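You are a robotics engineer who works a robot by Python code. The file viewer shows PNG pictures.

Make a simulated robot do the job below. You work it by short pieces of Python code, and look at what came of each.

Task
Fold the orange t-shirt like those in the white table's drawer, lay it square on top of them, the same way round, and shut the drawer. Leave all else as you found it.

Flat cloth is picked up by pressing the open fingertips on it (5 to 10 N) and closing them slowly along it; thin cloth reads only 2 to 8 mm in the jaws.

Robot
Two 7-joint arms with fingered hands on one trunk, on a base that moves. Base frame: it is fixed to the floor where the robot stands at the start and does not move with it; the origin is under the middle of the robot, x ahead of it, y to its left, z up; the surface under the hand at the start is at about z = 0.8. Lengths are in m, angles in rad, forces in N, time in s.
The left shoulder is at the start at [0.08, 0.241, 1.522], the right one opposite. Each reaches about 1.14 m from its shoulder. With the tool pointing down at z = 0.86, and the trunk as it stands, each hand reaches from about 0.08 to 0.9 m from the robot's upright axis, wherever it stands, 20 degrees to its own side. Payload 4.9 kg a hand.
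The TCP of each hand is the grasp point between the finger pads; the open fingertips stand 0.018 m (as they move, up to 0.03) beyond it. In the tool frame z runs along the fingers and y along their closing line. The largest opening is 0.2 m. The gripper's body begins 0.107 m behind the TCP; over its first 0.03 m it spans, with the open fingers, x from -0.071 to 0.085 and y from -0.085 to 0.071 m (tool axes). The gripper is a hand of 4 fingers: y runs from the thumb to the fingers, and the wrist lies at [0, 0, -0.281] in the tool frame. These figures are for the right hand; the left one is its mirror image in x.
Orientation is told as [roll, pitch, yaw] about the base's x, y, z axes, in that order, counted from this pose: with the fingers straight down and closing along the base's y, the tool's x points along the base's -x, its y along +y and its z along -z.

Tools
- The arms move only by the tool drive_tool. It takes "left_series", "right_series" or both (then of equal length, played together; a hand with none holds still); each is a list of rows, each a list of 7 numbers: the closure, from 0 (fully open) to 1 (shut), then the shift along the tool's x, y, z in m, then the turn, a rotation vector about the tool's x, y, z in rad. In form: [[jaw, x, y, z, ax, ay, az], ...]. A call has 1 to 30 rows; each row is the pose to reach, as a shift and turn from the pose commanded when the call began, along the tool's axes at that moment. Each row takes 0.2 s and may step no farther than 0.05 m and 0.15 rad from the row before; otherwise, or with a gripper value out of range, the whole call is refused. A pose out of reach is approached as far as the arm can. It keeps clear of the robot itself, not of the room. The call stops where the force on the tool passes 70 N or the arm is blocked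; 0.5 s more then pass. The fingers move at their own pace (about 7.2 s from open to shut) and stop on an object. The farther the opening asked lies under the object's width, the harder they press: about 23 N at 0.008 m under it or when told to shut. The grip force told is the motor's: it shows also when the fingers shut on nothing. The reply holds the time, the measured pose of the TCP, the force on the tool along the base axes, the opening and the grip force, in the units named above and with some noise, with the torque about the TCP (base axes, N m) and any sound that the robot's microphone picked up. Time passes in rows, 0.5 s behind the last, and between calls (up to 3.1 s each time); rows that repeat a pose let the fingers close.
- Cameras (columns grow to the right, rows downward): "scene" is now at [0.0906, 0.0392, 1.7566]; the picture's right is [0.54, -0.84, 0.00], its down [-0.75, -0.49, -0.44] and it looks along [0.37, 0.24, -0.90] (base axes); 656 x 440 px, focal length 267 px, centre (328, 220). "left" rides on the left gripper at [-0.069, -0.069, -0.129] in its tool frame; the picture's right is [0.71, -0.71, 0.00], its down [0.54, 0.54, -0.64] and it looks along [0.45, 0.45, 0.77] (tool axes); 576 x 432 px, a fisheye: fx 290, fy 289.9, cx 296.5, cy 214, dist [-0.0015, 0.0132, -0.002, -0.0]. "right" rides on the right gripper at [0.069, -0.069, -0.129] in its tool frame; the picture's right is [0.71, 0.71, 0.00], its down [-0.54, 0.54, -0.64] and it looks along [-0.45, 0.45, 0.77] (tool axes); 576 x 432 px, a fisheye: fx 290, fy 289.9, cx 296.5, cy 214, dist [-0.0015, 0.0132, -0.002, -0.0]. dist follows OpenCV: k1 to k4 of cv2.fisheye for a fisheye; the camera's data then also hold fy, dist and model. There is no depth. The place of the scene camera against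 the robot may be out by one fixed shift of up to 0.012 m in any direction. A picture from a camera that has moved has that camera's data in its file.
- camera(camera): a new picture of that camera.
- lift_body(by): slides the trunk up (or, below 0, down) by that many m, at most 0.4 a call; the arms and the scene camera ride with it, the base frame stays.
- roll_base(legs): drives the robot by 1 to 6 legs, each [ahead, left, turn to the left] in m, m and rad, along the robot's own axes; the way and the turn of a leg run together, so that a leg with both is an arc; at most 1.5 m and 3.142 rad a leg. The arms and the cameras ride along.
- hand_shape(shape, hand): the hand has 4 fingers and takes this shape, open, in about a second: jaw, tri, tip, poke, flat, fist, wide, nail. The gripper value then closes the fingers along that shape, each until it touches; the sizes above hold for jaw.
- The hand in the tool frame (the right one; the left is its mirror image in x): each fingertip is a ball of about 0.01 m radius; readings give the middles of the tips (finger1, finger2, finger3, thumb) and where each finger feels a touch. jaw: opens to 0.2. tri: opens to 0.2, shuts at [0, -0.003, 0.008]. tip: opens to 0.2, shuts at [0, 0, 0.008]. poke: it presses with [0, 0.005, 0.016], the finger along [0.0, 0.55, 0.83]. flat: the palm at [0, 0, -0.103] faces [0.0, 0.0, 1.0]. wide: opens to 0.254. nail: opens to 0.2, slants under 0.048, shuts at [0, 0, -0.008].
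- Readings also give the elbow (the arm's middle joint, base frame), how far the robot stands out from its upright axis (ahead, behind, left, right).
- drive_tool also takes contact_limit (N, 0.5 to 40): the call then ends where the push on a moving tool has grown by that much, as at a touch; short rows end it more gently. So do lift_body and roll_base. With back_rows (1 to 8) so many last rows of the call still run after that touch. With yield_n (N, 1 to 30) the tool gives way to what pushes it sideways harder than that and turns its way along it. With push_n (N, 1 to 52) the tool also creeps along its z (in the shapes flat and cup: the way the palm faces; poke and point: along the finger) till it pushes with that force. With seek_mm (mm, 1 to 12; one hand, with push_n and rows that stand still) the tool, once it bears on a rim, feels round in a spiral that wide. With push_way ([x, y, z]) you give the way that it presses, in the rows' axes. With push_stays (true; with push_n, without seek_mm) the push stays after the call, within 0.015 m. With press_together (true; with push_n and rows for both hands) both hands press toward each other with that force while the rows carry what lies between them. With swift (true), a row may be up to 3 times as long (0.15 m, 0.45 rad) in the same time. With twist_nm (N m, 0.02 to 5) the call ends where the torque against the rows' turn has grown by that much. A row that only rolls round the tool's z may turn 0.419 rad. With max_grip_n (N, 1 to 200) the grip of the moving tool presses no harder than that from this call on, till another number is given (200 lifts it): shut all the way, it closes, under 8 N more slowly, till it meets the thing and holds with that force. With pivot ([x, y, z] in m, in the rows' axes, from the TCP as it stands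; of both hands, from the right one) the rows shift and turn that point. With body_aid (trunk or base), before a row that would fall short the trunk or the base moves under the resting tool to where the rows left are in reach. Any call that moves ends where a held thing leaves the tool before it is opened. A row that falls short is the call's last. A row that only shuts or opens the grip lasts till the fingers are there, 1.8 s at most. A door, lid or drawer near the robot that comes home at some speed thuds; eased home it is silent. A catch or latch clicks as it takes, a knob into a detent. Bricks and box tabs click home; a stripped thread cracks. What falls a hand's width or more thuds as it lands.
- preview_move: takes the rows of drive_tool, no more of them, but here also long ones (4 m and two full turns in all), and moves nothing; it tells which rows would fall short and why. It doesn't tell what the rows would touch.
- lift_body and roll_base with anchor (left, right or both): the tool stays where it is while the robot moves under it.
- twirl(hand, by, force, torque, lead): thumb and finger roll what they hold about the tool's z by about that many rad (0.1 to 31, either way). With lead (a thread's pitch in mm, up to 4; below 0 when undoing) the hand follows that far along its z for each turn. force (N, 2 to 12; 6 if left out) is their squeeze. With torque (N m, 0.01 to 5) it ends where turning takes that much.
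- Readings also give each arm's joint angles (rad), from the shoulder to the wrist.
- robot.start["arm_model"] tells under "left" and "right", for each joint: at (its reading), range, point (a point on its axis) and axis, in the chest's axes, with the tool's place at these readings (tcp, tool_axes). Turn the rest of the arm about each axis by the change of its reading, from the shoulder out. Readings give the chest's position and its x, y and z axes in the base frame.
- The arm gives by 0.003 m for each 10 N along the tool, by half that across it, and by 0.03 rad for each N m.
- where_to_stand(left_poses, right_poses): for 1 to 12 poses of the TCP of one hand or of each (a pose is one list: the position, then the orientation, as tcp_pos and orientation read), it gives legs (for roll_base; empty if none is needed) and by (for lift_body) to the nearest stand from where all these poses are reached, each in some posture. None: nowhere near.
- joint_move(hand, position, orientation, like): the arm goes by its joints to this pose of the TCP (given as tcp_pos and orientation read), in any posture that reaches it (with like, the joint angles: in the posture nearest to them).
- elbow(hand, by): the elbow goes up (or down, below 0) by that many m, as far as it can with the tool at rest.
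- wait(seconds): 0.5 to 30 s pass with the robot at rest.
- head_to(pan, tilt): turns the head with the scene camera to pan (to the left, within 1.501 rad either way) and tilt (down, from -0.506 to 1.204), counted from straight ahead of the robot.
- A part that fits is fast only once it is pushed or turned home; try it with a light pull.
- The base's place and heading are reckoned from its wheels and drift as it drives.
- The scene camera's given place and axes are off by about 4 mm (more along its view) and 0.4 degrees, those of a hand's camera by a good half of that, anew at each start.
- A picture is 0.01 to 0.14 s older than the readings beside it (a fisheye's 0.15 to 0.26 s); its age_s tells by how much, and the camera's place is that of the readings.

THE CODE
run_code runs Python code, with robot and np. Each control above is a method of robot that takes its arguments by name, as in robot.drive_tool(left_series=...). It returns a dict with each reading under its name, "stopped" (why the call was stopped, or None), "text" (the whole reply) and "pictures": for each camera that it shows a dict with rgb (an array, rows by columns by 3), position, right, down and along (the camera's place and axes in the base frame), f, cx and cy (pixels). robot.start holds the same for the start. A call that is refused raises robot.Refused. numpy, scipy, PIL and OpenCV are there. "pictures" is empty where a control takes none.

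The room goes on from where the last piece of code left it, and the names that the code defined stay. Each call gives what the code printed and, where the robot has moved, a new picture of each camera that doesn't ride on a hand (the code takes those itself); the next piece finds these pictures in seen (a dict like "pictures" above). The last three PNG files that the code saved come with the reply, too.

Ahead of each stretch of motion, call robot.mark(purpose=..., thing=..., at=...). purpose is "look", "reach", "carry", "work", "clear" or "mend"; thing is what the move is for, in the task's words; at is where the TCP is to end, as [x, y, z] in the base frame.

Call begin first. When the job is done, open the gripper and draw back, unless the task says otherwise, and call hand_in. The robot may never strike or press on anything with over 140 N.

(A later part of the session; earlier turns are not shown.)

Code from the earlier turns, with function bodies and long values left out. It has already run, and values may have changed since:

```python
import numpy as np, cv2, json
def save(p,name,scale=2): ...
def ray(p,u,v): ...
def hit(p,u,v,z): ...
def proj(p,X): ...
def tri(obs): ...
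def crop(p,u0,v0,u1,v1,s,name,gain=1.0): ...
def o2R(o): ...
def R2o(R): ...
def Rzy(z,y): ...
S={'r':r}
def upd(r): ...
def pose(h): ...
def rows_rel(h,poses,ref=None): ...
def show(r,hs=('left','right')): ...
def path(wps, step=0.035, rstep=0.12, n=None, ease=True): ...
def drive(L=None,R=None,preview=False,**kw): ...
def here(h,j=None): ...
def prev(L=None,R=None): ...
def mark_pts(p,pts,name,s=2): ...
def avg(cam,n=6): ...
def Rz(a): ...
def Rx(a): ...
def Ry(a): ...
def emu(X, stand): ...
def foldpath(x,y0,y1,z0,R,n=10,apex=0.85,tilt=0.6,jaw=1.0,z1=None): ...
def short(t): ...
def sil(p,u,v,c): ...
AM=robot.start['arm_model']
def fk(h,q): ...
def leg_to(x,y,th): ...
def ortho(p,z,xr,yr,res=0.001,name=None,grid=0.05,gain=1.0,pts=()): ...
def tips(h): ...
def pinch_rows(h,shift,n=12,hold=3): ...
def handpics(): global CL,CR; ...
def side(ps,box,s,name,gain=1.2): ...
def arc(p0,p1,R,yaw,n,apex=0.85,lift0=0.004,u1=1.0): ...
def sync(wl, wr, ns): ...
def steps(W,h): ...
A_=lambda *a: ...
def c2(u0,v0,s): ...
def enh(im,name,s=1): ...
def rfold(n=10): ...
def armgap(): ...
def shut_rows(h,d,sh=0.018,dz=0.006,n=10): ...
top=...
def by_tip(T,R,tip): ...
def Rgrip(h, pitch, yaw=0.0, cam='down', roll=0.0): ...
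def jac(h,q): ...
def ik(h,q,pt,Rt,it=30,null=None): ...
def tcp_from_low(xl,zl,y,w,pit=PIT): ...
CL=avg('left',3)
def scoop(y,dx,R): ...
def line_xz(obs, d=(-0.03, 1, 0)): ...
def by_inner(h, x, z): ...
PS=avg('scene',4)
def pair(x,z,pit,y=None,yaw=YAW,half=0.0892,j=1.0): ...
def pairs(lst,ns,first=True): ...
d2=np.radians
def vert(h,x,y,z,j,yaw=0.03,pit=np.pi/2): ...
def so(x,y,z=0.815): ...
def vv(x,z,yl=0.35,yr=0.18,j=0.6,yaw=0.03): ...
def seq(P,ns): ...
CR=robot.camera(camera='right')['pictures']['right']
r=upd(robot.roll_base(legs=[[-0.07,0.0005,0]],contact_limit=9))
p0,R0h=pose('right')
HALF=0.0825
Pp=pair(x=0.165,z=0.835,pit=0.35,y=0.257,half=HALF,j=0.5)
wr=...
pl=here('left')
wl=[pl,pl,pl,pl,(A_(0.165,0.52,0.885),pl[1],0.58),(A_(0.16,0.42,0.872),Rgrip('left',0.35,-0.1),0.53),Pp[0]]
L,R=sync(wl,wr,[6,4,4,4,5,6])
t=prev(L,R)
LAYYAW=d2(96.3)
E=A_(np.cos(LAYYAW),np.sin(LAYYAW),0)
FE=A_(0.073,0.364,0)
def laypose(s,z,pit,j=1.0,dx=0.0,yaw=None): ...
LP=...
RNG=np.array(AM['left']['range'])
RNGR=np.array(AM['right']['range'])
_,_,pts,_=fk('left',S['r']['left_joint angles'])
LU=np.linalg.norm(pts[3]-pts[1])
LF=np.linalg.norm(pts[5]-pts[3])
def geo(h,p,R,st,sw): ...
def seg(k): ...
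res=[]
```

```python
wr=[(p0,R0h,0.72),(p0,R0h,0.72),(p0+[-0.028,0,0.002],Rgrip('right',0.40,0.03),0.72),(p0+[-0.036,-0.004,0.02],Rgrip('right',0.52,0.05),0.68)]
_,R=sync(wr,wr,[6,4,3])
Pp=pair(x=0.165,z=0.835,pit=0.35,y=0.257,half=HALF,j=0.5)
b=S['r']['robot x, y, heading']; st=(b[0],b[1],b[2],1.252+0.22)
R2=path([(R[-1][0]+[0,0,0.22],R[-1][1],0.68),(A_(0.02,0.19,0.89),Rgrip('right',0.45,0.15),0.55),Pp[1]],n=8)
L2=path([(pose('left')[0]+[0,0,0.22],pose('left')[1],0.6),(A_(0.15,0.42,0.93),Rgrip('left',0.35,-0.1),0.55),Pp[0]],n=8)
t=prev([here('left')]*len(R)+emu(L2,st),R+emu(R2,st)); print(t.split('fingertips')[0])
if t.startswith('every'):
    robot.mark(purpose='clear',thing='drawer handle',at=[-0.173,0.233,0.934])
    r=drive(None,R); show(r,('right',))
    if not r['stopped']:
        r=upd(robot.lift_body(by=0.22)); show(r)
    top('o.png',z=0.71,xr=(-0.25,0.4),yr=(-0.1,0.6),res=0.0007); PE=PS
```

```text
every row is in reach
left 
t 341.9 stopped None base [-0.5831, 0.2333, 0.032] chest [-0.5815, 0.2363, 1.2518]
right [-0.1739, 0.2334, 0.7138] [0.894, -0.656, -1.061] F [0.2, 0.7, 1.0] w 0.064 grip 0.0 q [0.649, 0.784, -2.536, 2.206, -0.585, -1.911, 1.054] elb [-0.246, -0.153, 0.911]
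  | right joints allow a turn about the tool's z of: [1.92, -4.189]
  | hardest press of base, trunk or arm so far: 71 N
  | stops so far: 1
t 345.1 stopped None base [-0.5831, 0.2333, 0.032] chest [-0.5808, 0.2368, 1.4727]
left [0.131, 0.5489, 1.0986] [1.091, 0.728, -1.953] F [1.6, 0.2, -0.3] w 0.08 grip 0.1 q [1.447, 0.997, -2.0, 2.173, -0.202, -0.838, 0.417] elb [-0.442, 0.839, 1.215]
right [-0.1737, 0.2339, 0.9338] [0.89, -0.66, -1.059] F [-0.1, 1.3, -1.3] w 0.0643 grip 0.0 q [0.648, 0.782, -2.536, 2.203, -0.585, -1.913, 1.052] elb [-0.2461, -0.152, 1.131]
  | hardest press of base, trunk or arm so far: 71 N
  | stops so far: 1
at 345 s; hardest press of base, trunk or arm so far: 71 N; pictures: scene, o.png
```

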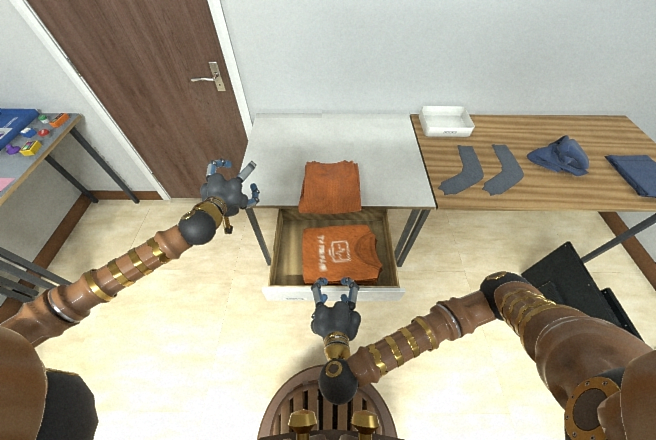

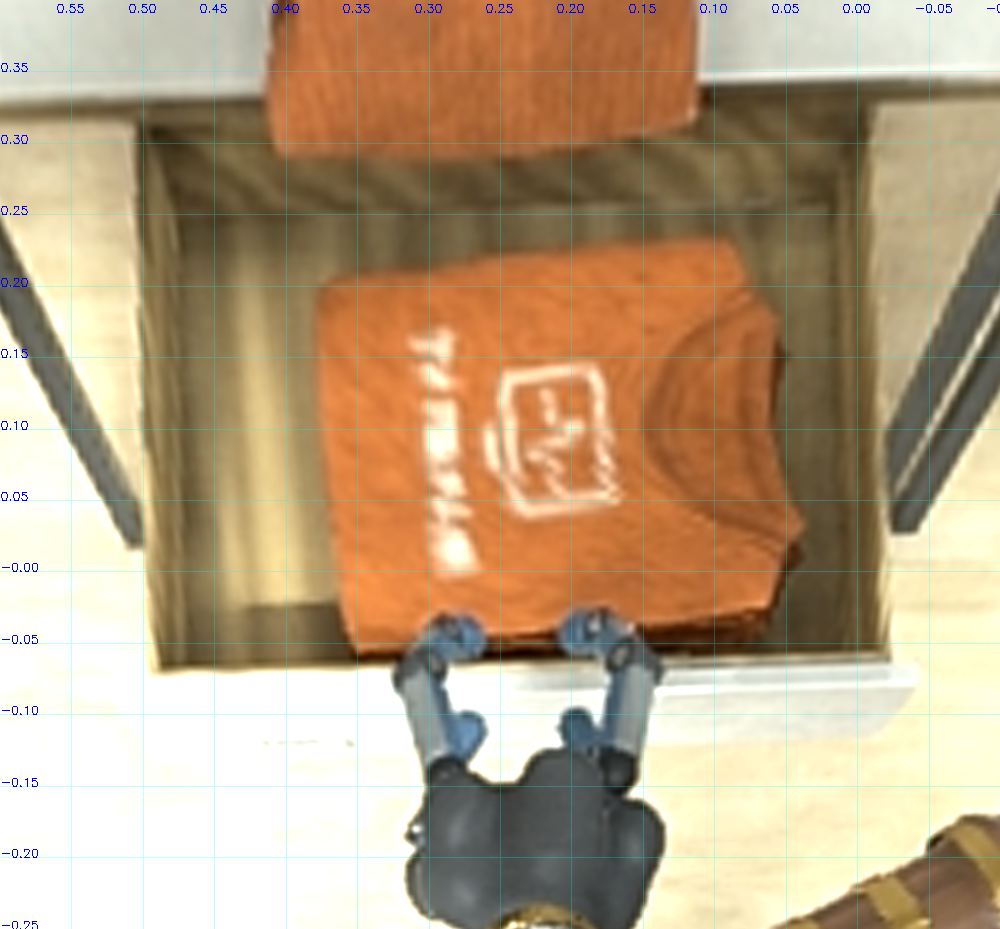

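```python
Pp=pair(x=0.175,z=0.825,pit=0.33,y=0.257,half=HALF,j=0.5)
L,R=sync([here('left'),(A_(0.14,0.43,0.94),Rgrip('left',0.35,-0.1),0.55),Pp[0]],[here('right'),(A_(0.01,0.19,0.89),Rgrip('right',0.45,0.14),0.56),Pp[1]],[8,9])
print(steps(L,'left'),steps(R,'right'))
t=prev(L,R); print(t.split('fingertips')[0])
if t.startswith('every'):
    robot.mark(purpose='reach',thing='fold of the orange t-shirt',at=[0.24,0.258,0.815])
    r=drive(L,R); show(r); print(armgap()); handpics()
    for h in ('left','right'): print(np.round(tips(h),4))
```

```text
(np.float64(0.033), 0.006) (np.float64(0.032), 0.014)
every row is in reach
left 
t 349.6 stopped None base [-0.5831, 0.2333, 0.032] chest [-0.5795, 0.2346, 1.4722]
left [0.1718, 0.3391, 0.8254] [1.122, 0.719, -2.002] F [1.9, 1.6, -0.5] w 0.099 grip 0.2 q [1.14, 0.349, -1.864, 1.44, -0.949, -0.499, 0.66] elb [-0.421, 0.593, 1.048]
right [0.1787, 0.1747, 0.8254] [1.126, -0.719, -1.101] F [-0.8, -0.3, -0.8] w 0.099 grip 0.0 q [0.611, 0.944, -2.281, 1.436, -0.653, -1.063, 1.37] elb [-0.19, -0.167, 1.188]
  | left joints allow a turn about the tool's z of: [4.712, -2.967]
  | right joints allow a turn about the tool's z of: [2.967, -4.712]
  | hardest press of base, trunk or arm so far: 71 N
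  | stops so far: 1
0.165
[[0.1605 0.2976 0.7833]
 [0.1885 0.2951 0.8632]
 [0.1974 0.3779 0.862 ]
 [0.1708 0.3804 0.7828]]
[[0.1661 0.2145 0.7838]
 [0.1928 0.2185 0.8631]
 [0.2066 0.1373 0.8611]
 [0.1803 0.1331 0.7825]]
at 350 s; hardest press of base, trunk or arm so far: 71 N; pictures: scene, l.png, r.png
```

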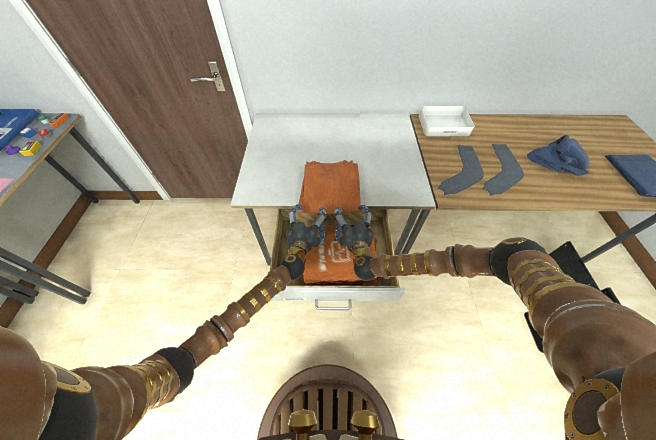

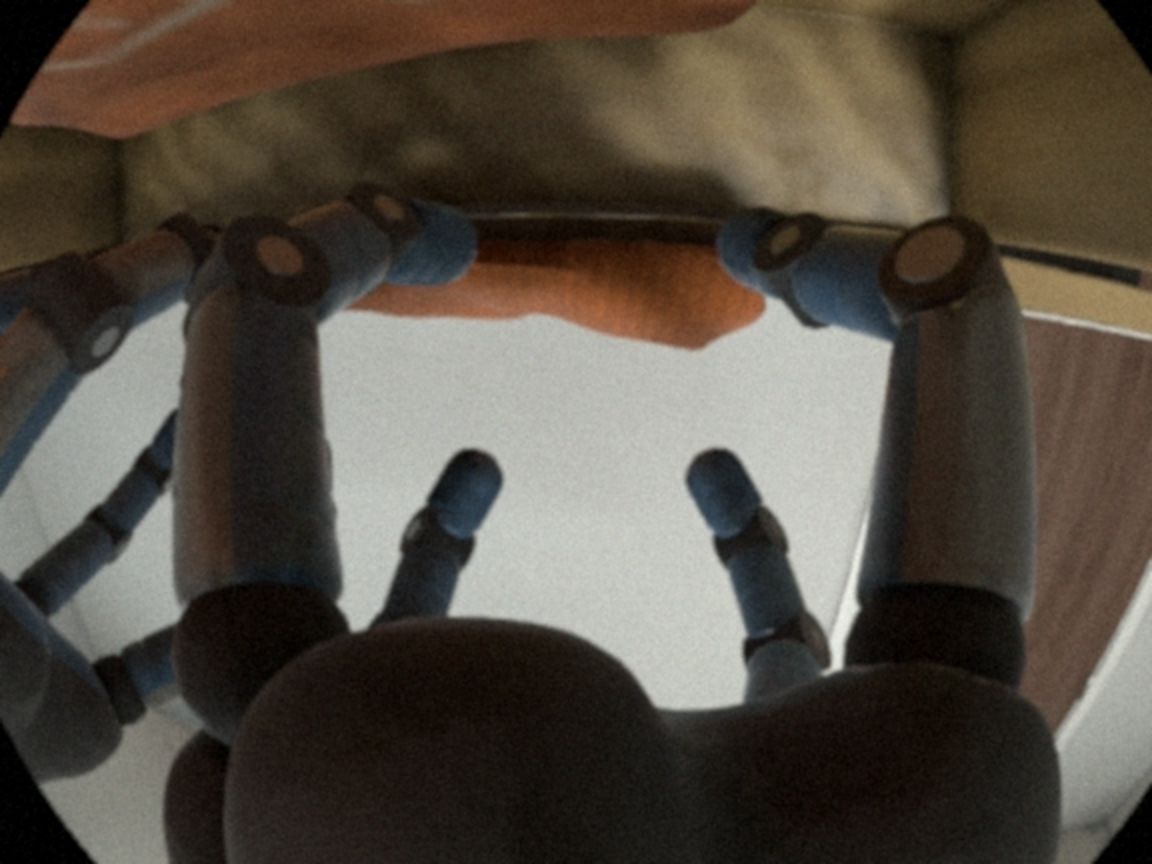

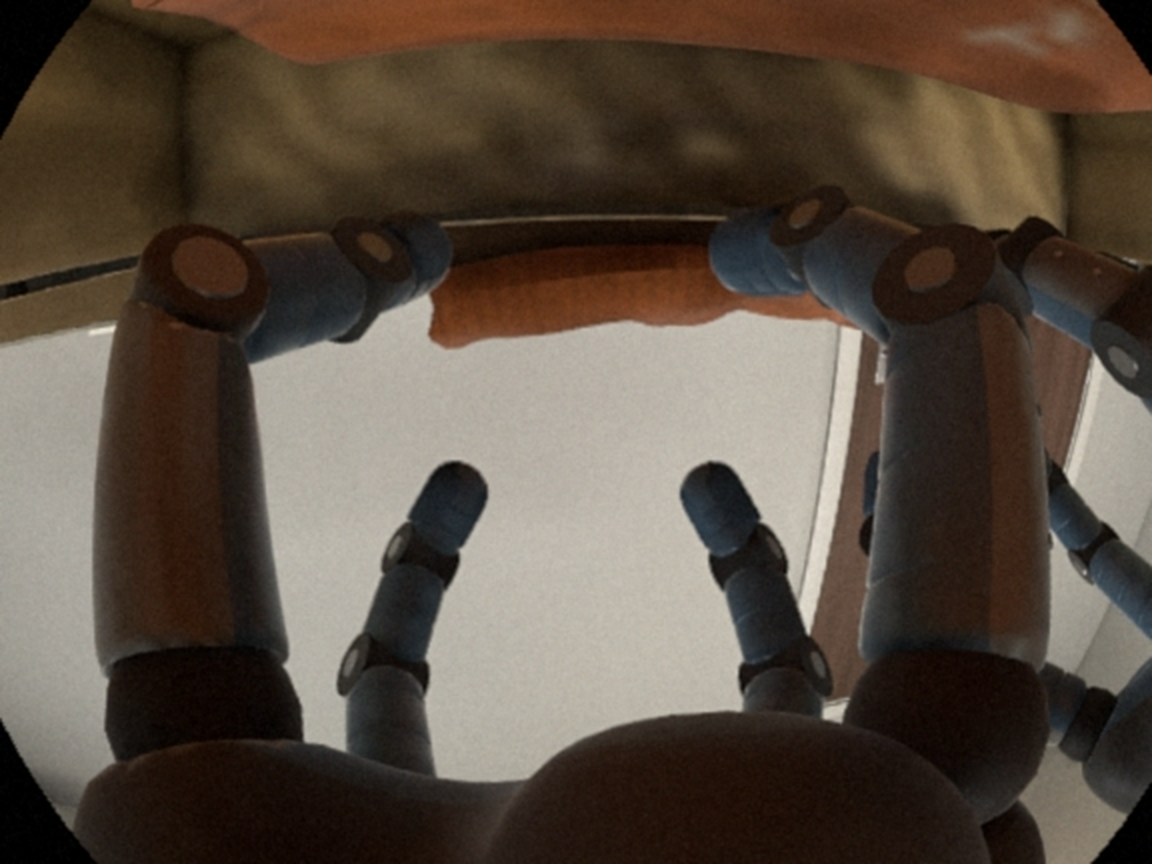

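```python
def atx(c,u,v,x):
    d=ray(c,u/2,v/2); return np.round(np.array(c['position'])+d*(x-c['position'][0])/d[0],4)
for nm,c,pp in (('L',CL,[(500,240),(600,240),(700,243),(500,318),(600,328),(690,349),(764,305)]),('R',CR,[(450,268),(550,250),(700,245),(450,347),(560,328),(690,324),(430,300)])):
    for u,v in pp: print(nm,u,v,atx(c,u,v,0.232),atx(c,u,v,0.26))
print(atx(CL,1060,316,0.256),atx(CR,60,334,0.266))
top('o.png',z=0.81,xr=(0.1,0.6),yr=(0.0,0.5),res=0.0006)
```

```text
L 500 240 [0.232  0.2965 0.7839] [0.26   0.2885 0.7851]
L 600 240 [0.232  0.3342 0.7838] [0.26   0.3312 0.785 ]
L 700 243 [0.232  0.3705 0.7835] [0.26   0.3723 0.7846]
L 500 318 [0.232  0.2959 0.8141] [0.26   0.2879 0.8192]
L 600 328 [0.232  0.3347 0.8169] [0.26   0.3318 0.8224]
L 690 349 [0.232  0.3688 0.8234] [0.26   0.3704 0.8298]
L 764 305 [0.232  0.3956 0.8049] [0.26   0.4006 0.8088]
R 450 268 [0.232  0.1333 0.7917] [0.26   0.1309 0.794 ]
R 550 250 [0.232  0.1685 0.7874] [0.26  0.171 0.789]
R 700 245 [0.232  0.2236 0.7863] [0.26   0.2335 0.7878]
R 450 347 [0.232  0.1313 0.8201] [0.26   0.1286 0.8262]
R 560 328 [0.232  0.1713 0.8157] [0.26   0.1741 0.8212]
R 690 324 [0.232  0.2203 0.8161] [0.26   0.2297 0.8217]
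R 430 300 [0.232  0.1255 0.8025] [0.26   0.122  0.8063]
[0.256  0.5495 0.7975] [ 0.266  -0.0726  0.7996]
at 350 s; hardest press of base, trunk or arm so far: 71 N; pictures: o.png
```

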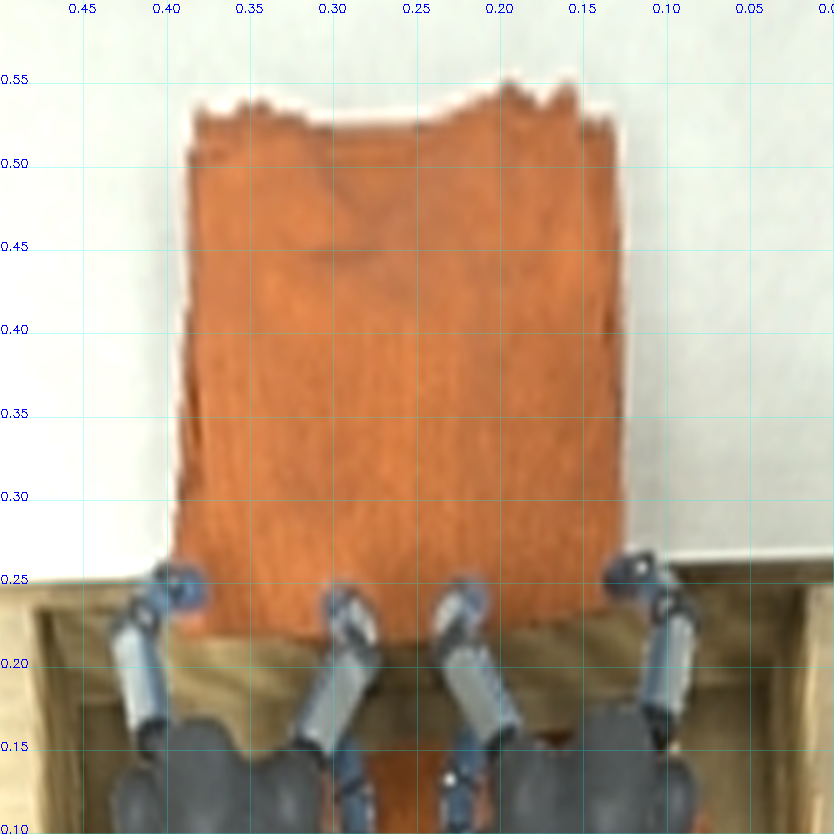

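```python
def pp2(xl,xr,z,pit,j,y=0.258):
    a,b=pair(x=0.24,z=z,pit=pit,y=y,half=HALF,j=j)
    return (A_(xl,a[0][1],z),a[1],j),(A_(xr,b[0][1],z),b[1],j)
P=[pp2(0.20,0.205,0.814,0.27,0.5),pp2(0.242,0.2445,0.814,0.25,0.5)]
L,R=seq(P,[4,6])
print(steps(L,'left'),steps(R,'right'))
r=drive(L,R); show(r); handpics()
for h in ('left','right'): print(np.round(tips(h),4))
```

```text
(np.float64(0.01), 0.016) (np.float64(0.009), 0.015)
t 352.0 stopped None base [-0.5831, 0.2333, 0.032] chest [-0.5786, 0.2347, 1.4719]
left [0.2426, 0.3406, 0.8142] [1.234, 0.757, -1.922] F [0.4, 1.5, -0.8] w 0.099 grip 0.1 q [0.693, 0.391, -1.464, 1.15, -1.321, -0.459, 1.087] elb [-0.355, 0.563, 1.06]
right [0.244, 0.1753, 0.8143] [1.229, -0.757, -1.164] F [-0.7, 2.0, -0.3] w 0.099 grip 0.1 q [0.487, 0.911, -2.208, 1.171, -0.761, -0.979, 1.513] elb [-0.179, -0.122, 1.178]
  | left joints allow a turn about the tool's z of: [4.712, -1.92]
  | right joints allow a turn about the tool's z of: [1.92, -4.712]
  | hardest press of base, trunk or arm so far: 71 N
  | stops so far: 1
[[0.2354 0.2992 0.7711]
 [0.256  0.2965 0.8533]
 [0.2646 0.3794 0.8531]
 [0.2453 0.3821 0.7718]]
[[0.2347 0.2149 0.7717]
 [0.2546 0.2192 0.853 ]
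 [0.269  0.1381 0.8523]
 [0.2495 0.1336 0.7718]]
at 352 s; hardest press of base, trunk or arm so far: 71 N; pictures: scene, l.png, r.png
```

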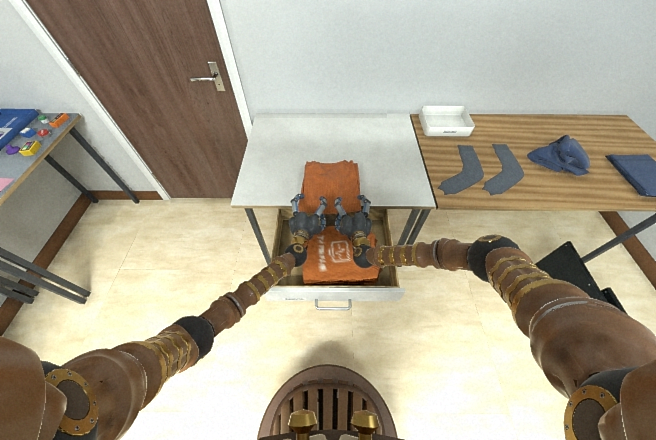

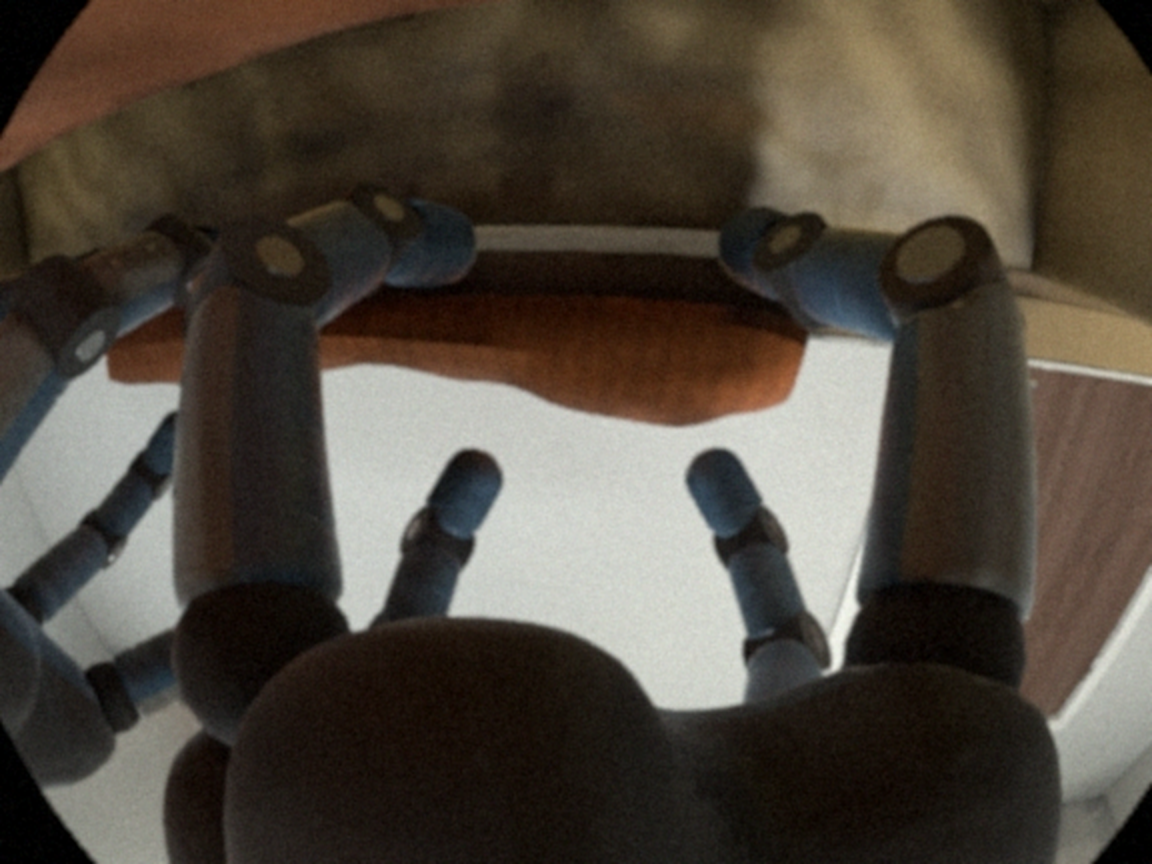

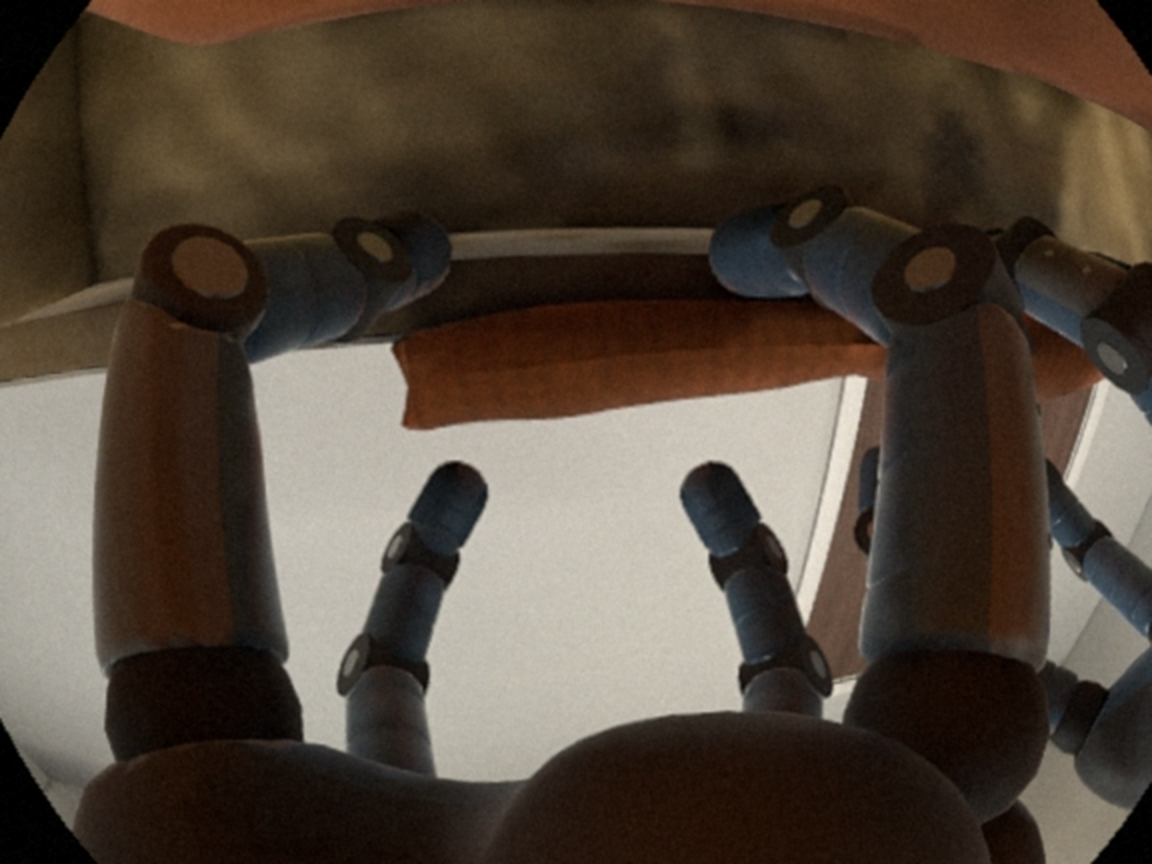

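```python
P=[pp2(0.2415,0.2445,0.812,0.25,0.75),pp2(0.2415,0.2455,0.816,0.25,1.0)]
L,R=seq(P,[7,8]); L+=[L[-1]]*2; R+=[R[-1]]*2
r=drive(L,R); show(r); handpics()
top('o.png',z=0.81,xr=(0.1,0.6),yr=(0.0,0.5),res=0.0006)
for h in ('left','right'): print(np.round(tips(h),4))
```

```text
t 355.8 stopped None base [-0.5831, 0.2333, 0.032] chest [-0.5787, 0.2347, 1.4719]
left [0.2418, 0.3406, 0.8153] [1.222, 0.754, -1.929] F [0.7, -1.6, -1.0] w 0.0297 grip 23.0 q [0.703, 0.386, -1.463, 1.164, -1.285, -0.45, 1.042] elb [-0.358, 0.563, 1.059]
right [0.2456, 0.1766, 0.8158] [1.227, -0.757, -1.164] F [-1.0, 3.5, 0.4] w 0.03 grip 23.1 q [0.485, 0.911, -2.203, 1.171, -0.759, -0.977, 1.508] elb [-0.178, -0.121, 1.179]
  | left_mean force: [0.74, -1.59, -1.04]
  | right_mean force: [-0.88, 3.66, 0.36]
  | left joints allow a turn about the tool's z of: [4.712, -2.094]
  | right joints allow a turn about the tool's z of: [1.92, -4.712]
  | hardest press of base, trunk or arm so far: 71 N
  | stops so far: 1
[[0.2395 0.3341 0.8044]
 [0.2459 0.3298 0.8264]
 [0.2489 0.3493 0.8277]
 [0.2436 0.3497 0.8048]]
[[0.2452 0.1841 0.803 ]
 [0.2488 0.1842 0.8258]
 [0.2513 0.1705 0.8259]
 [0.2472 0.166  0.8044]]
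at 356 s; hardest press of base, trunk or arm so far: 71 N; pictures: scene, l.png, r.png, o.png
```

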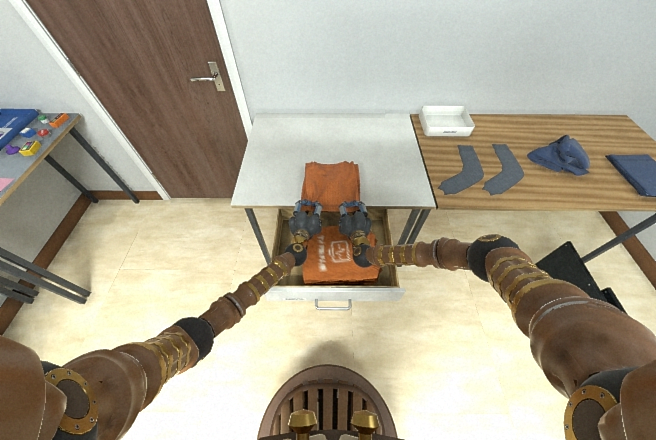

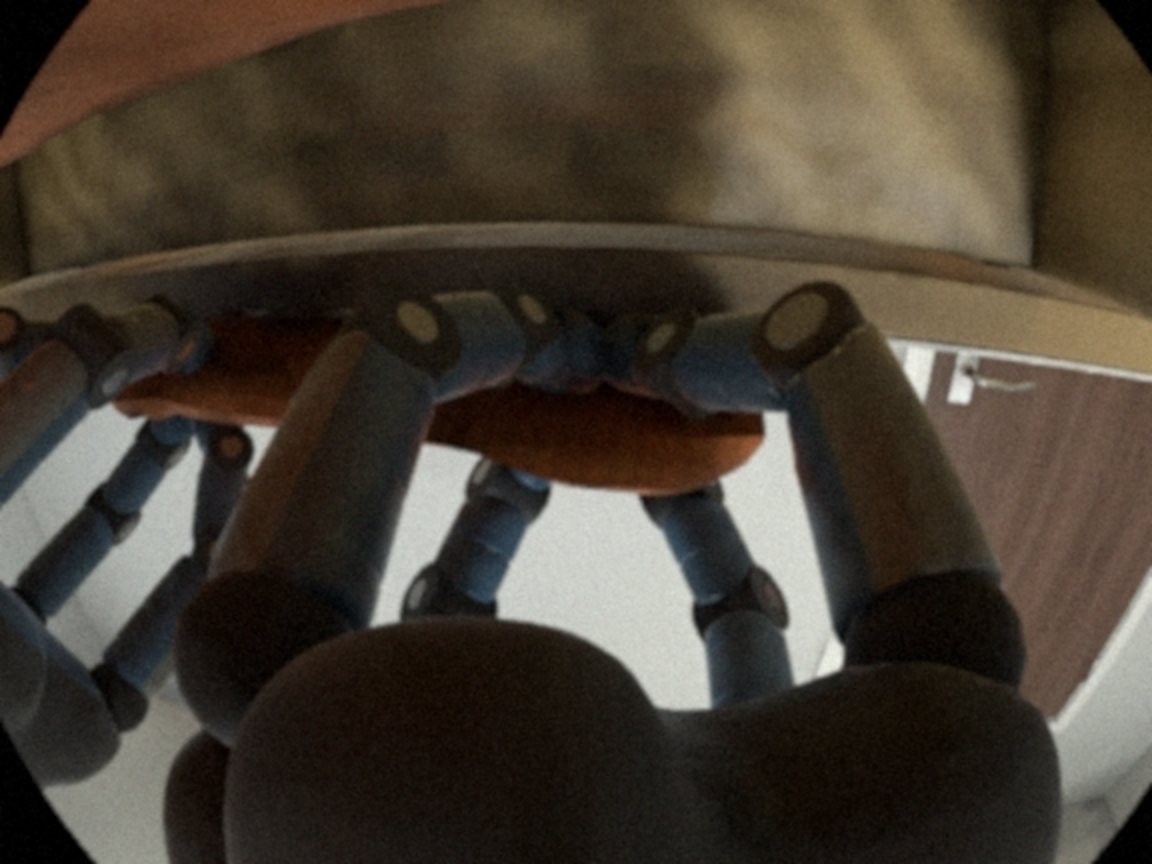

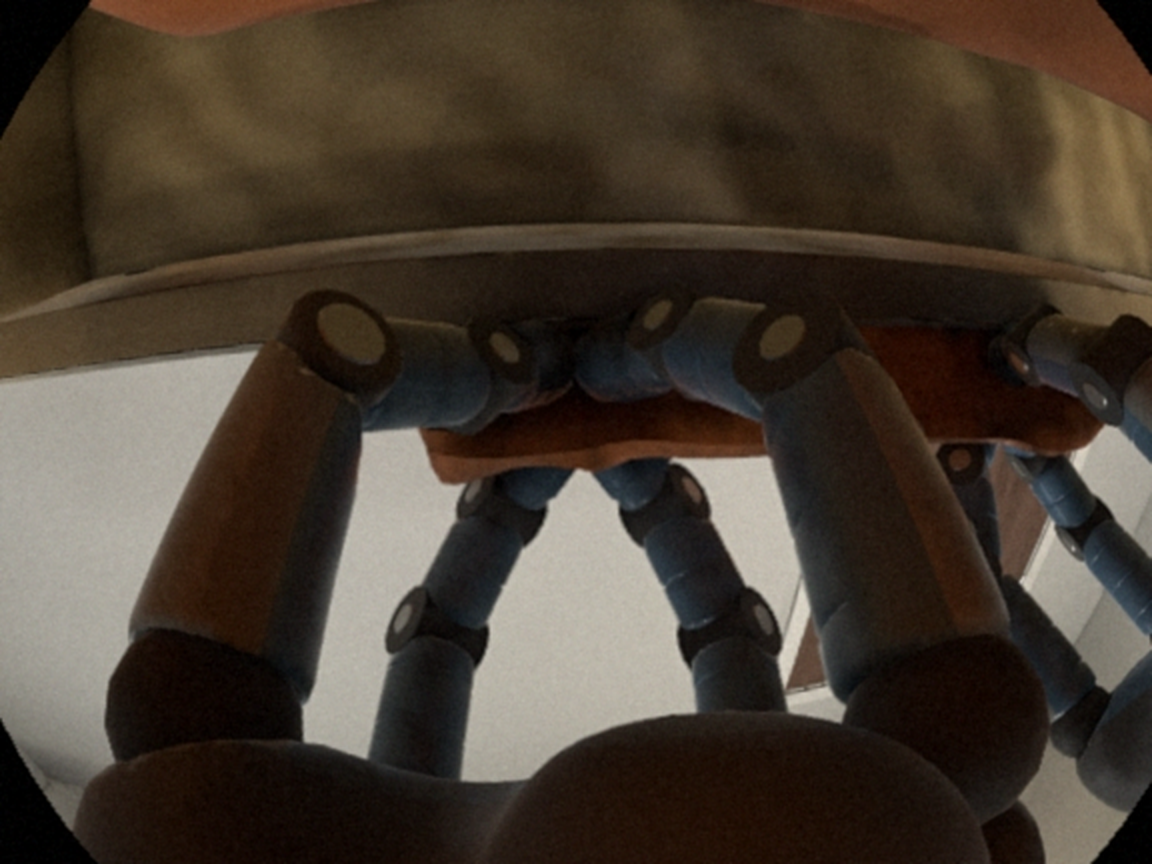

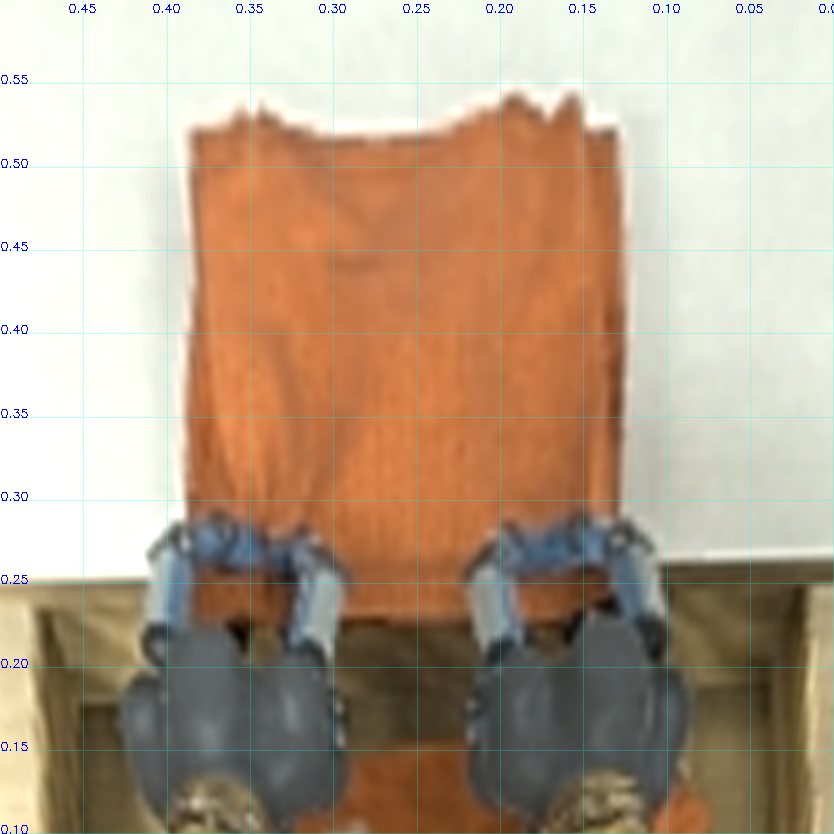

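```python
def PR(x,y,z,pit,yaw,j=1.0): return pair(x=x,y=y,z=z,pit=d2(pit),yaw=d2(yaw),half=0.082,j=j)
def tochest(p,R,st):
    Q=Rz(-st[2]); return Q@(np.array(p)-A_(st[0],st[1],st[3]))-A_(0.005,0,0),Q@R
def sim(segs,q0=None,verbose=True):
    q={h:np.array(S['r'][h+'_joint angles']) for h in ('left','right')} if q0 is None else dict(q0)
    log=[]
    for L,R,sts in segs:
        for i,(a,b) in enumerate(zip(L,R)):
            st=sts[i] if isinstance(sts,list) else sts; ks={}
            for h,w in (('left',a),('right',b)):
                q[h]=ik(h,q[h],*tochest(w[0],w[1],st)); p,_,pts,_=fk(h,q[h]); ks[h]=seg([pts[1],pts[3],pts[5],p])
            gap=np.linalg.norm(ks['left'][:22,None]-ks['right'][None,:22],axis=2).min()
            mg={h:np.minimum(q[h]-RNG[:,0],RNG[:,1]-q[h]) for h in q}
            log.append((gap,mg['left'].min(),mg['left'].argmin()+1,mg['right'].min(),mg['right'].argmin()+1))
        if verbose: print('  end',np.round(q['left'],2),np.round(q['right'],2),np.round(log[-1],2))
    return np.array(log),q
b=S['r']['robot x, y, heading']; stA=(b[0],b[1],b[2],S['r']['chest position'][2])
liftP=[PR(0.245,0.2585,0.865,27,1.7),PR(0.26,0.259,0.975,58,1.7),PR(0.272,0.259,1.07,78,1.7),PR(0.265,0.257,1.135,85,3)]
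L1,R1=seq(liftP,[4,6,5,5])
turnP=[PR(0.19,0.17,1.135,86,32),PR(0.12,0.07,1.12,86,62)]
L2,R2=sync([L1[-1]]+[p[0] for p in turnP],[R1[-1]]+[p[1] for p in turnP],[7,7])
layP=[laypose(-0.335,1.06,86),laypose(-0.335,1.02,86),laypose(-0.235,0.928,96),laypose(-0.135,0.836,110),laypose(-0.037,0.745,123),laypose(-0.005,0.80,120)]
L3,R3=sync([L2[-1]]+[p[0] for p in layP],[R2[-1]]+[p[1] for p in layP],[8,3,6,6,6,3])
for stB in [(-0.43,0.15,d2(25),1.47),(-0.42,0.15,d2(35),1.47),(-0.42,0.12,d2(45),1.47),(-0.42,0.2,d2(30),1.47)]:
    sts=[tuple(np.array(stA)+(np.array(stB)-stA)*u) for u in np.linspace(0.1,1,10)]
    print(np.round(stB,2))
    log,_=sim([(L1,R1,stA),(L2,R2,stA),([L2[-1]]*10,[R2[-1]]*10,sts),(L3[:11],R3[:11],stB),(L3[11:29],R3[11:29],stB)])
    print(' min gap',log[:,0].min().round(3),log[:,0].argmin(),'L',log[log[:,1].argmin(),1:3].round(2),log[:,1].argmin(),'R',log[log[:,3].argmin(),3:5].round(2),log[:,3].argmin())
```

```text
[-0.43  0.15  0.44  1.47]
  end [ 0.39  1.27 -1.25  1.22  1.21 -1.6  -0.06] [ 0.36  1.72 -1.97  1.2   1.92 -1.11 -0.11] [0.23 0.41 6.   0.44 2.  ]
  end [ 0.11  1.09 -1.25  1.69  0.94 -1.87  1.59] [ 0.66  1.68 -1.89  1.39  1.9  -1.27 -1.22] [0.22 0.13 6.   0.48 2.  ]
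  end [-0.1   1.05 -1.33  1.96  0.98 -1.93  1.66] [ 1.29  1.87 -1.96  2.17  1.75 -1.01 -0.73] [0.23 0.07 6.   0.3  2.  ]
  end [-0.35  0.91 -1.32  1.71  0.77 -1.92  2.25] [ 1.17  1.7  -2.1   2.05  1.61 -1.04 -1.27] [0.22 0.09 6.   0.46 2.  ]
  end [ 1.02  0.72 -2.14  1.68  1.04 -0.83  1.32] [-0.12  1.1  -2.15  0.67  1.63 -1.44 -1.12] [0.22 0.43 3.   0.42 3.  ]
 min gap 0.217 33 L [0.03 6.  ] 48 R [0.3 2. ] 43
[-0.42  0.15  0.61  1.47]
  end [ 0.39  1.27 -1.25  1.22  1.21 -1.6  -0.06] [ 0.36  1.72 -1.97  1.2   1.92 -1.11 -0.11] [0.23 0.41 6.   0.44 2.  ]
  end [ 0.11  1.09 -1.25  1.69  0.94 -1.87  1.59] [ 0.66  1.68 -1.89  1.39  1.9  -1.27 -1.22] [0.22 0.13 6.   0.48 2.  ]
  end [-0.26  1.08 -1.32  1.88  0.99 -1.89  1.6 ] [ 1.56  1.92 -1.98  2.28  1.73 -0.96 -0.73] [0.23 0.12 6.   0.25 2.  ]
  end [-0.51  0.95 -1.32  1.65  0.8  -1.87  2.2 ] [ 1.43  1.75 -2.14  2.17  1.56 -0.99 -1.25] [0.22 0.13 6.   0.4  4.  ]
  end [ 0.81  0.66 -2.01  1.61  1.07 -0.91  1.22] [ 0.19  1.13 -2.19  0.97  1.56 -1.42 -0.93] [0.23 0.56 3.   0.37 3.  ]
 min gap 0.21 50 L [0.07 6.  ] 51 R [0.25 2.  ] 43
[-0.42  0.12  0.79  1.47]
  end [ 0.39  1.27 -1.25  1.22  1.21 -1.6  -0.06] [ 0.36  1.72 -1.97  1.2   1.92 -1.11 -0.11] [0.23 0.41 6.   0.44 2.  ]
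  end [ 0.11  1.09 -1.25  1.69  0.94 -1.87  1.59] [ 0.66  1.68 -1.89  1.39  1.9  -1.27 -1.22] [0.22 0.13 6.   0.48 2.  ]
  end [-0.36  1.11 -1.33  1.83  1.01 -1.84  1.49] [ 1.77  1.95 -2.01  2.34  1.71 -0.91 -0.71] [0.23 0.17 6.   0.1  1.  ]
  end [-0.59  0.97 -1.33  1.63  0.81 -1.84  2.11] [ 1.62  1.78 -2.18  2.23  1.53 -0.95 -1.21] [0.23 0.17 6.   0.25 1.  ]
  end [ 0.58  0.61 -1.81  1.48  1.12 -1.01  1.05] [ 0.39  1.14 -2.21  1.07  1.55 -1.41 -0.86] [0.23 0.75 3.   0.35 3.  ]
 min gap 0.196 50 L [0.11 6.  ] 51 R [0.1 1. ] 43
[-0.42  0.2   0.52  1.47]
  end [ 0.39  1.27 -1.25  1.22  1.21 -1.6  -0.06] [ 0.36  1.72 -1.97  1.2   1.92 -1.11 -0.11] [0.23 0.41 6.   0.44 2.  ]
  end [ 0.11  1.09 -1.25  1.69  0.94 -1.87  1.59] [ 0.66  1.68 -1.89  1.39  1.9  -1.27 -1.22] [0.22 0.13 6.   0.48 2.  ]
  end [-0.3   1.08 -1.31  1.85  0.98 -1.9   1.68] [ 1.54  1.9  -1.97  2.24  1.75 -0.99 -0.84] [0.23 0.11 6.   0.26 2.  ]
  end [-0.55  0.96 -1.29  1.58  0.8  -1.87  2.25] [ 1.41  1.73 -2.13  2.13  1.58 -1.02 -1.35] [0.22 0.14 6.   0.43 2.  ]
  end [ 0.84  0.67 -2.1   1.67  0.97 -0.84  1.41] [ 0.2   1.14 -2.2   1.05  1.51 -1.42 -0.92] [0.23 0.47 3.   0.36 3.  ]
 min gap 0.21 50 L [0.07 6.  ] 47 R [0.26 2.  ] 43
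at 356 s; hardest press of base, trunk or arm so far: 71 N; pictures: none, as the robot has not moved
```

```python
stB=(-0.42,0.15,d2(33),stA[3])
t=prev(L1[1::2]+L2[1::2]+emu([L2[-1]]+L3[2::3],stB),R1[1::2]+R2[1::2]+emu([R2[-1]]+R3[2::3],stB)); print(t.split('fingertips')[0])
print(steps(L1,'left'),steps(R1,'right'))
if t.startswith('every'):
    robot.mark(purpose='carry',thing='folded orange t-shirt',at=[0.077,0.327,0.745])
    r=drive(L1,R1); show(r); print(armgap()); handpics()
    PS=avg('scene',3); side([PS],(250,100,410,300),5,'s.png',gain=1.05)
```

```text
every row is in reach
left 
(np.float64(0.02), 0.09) (np.float64(0.02), 0.09)
t 360.3 stopped None base [-0.5831, 0.2333, 0.032] chest [-0.5755, 0.235, 1.4731]
left [0.2608, 0.3385, 1.1355] [0.162, -0.033, -2.348] F [2.3, -1.7, -2.7] w 0.0253 grip 23.5 q [0.391, 1.269, -1.243, 1.243, 1.208, -1.602, -0.042] elb [-0.104, 0.62, 1.353]
right [0.2705, 0.1755, 1.1345] [0.15, 0.03, -0.696] F [-1.7, 4.6, -0.6] w 0.0288 grip 22.8 q [0.38, 1.726, -1.955, 1.216, 1.901, -1.121, -0.093] elb [-0.067, -0.119, 1.527]
  | left joints allow a turn about the tool's z of: [2.967, -3.491]
  | right joints allow a turn about the tool's z of: [3.316, -2.793]
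  | hardest press of base, trunk or arm so far: 71 N
  | stops so far: 1
0.163
at 362 s; hardest press of base, trunk or arm so far: 71 N; pictures: scene, l.png, r.png, s.png
```

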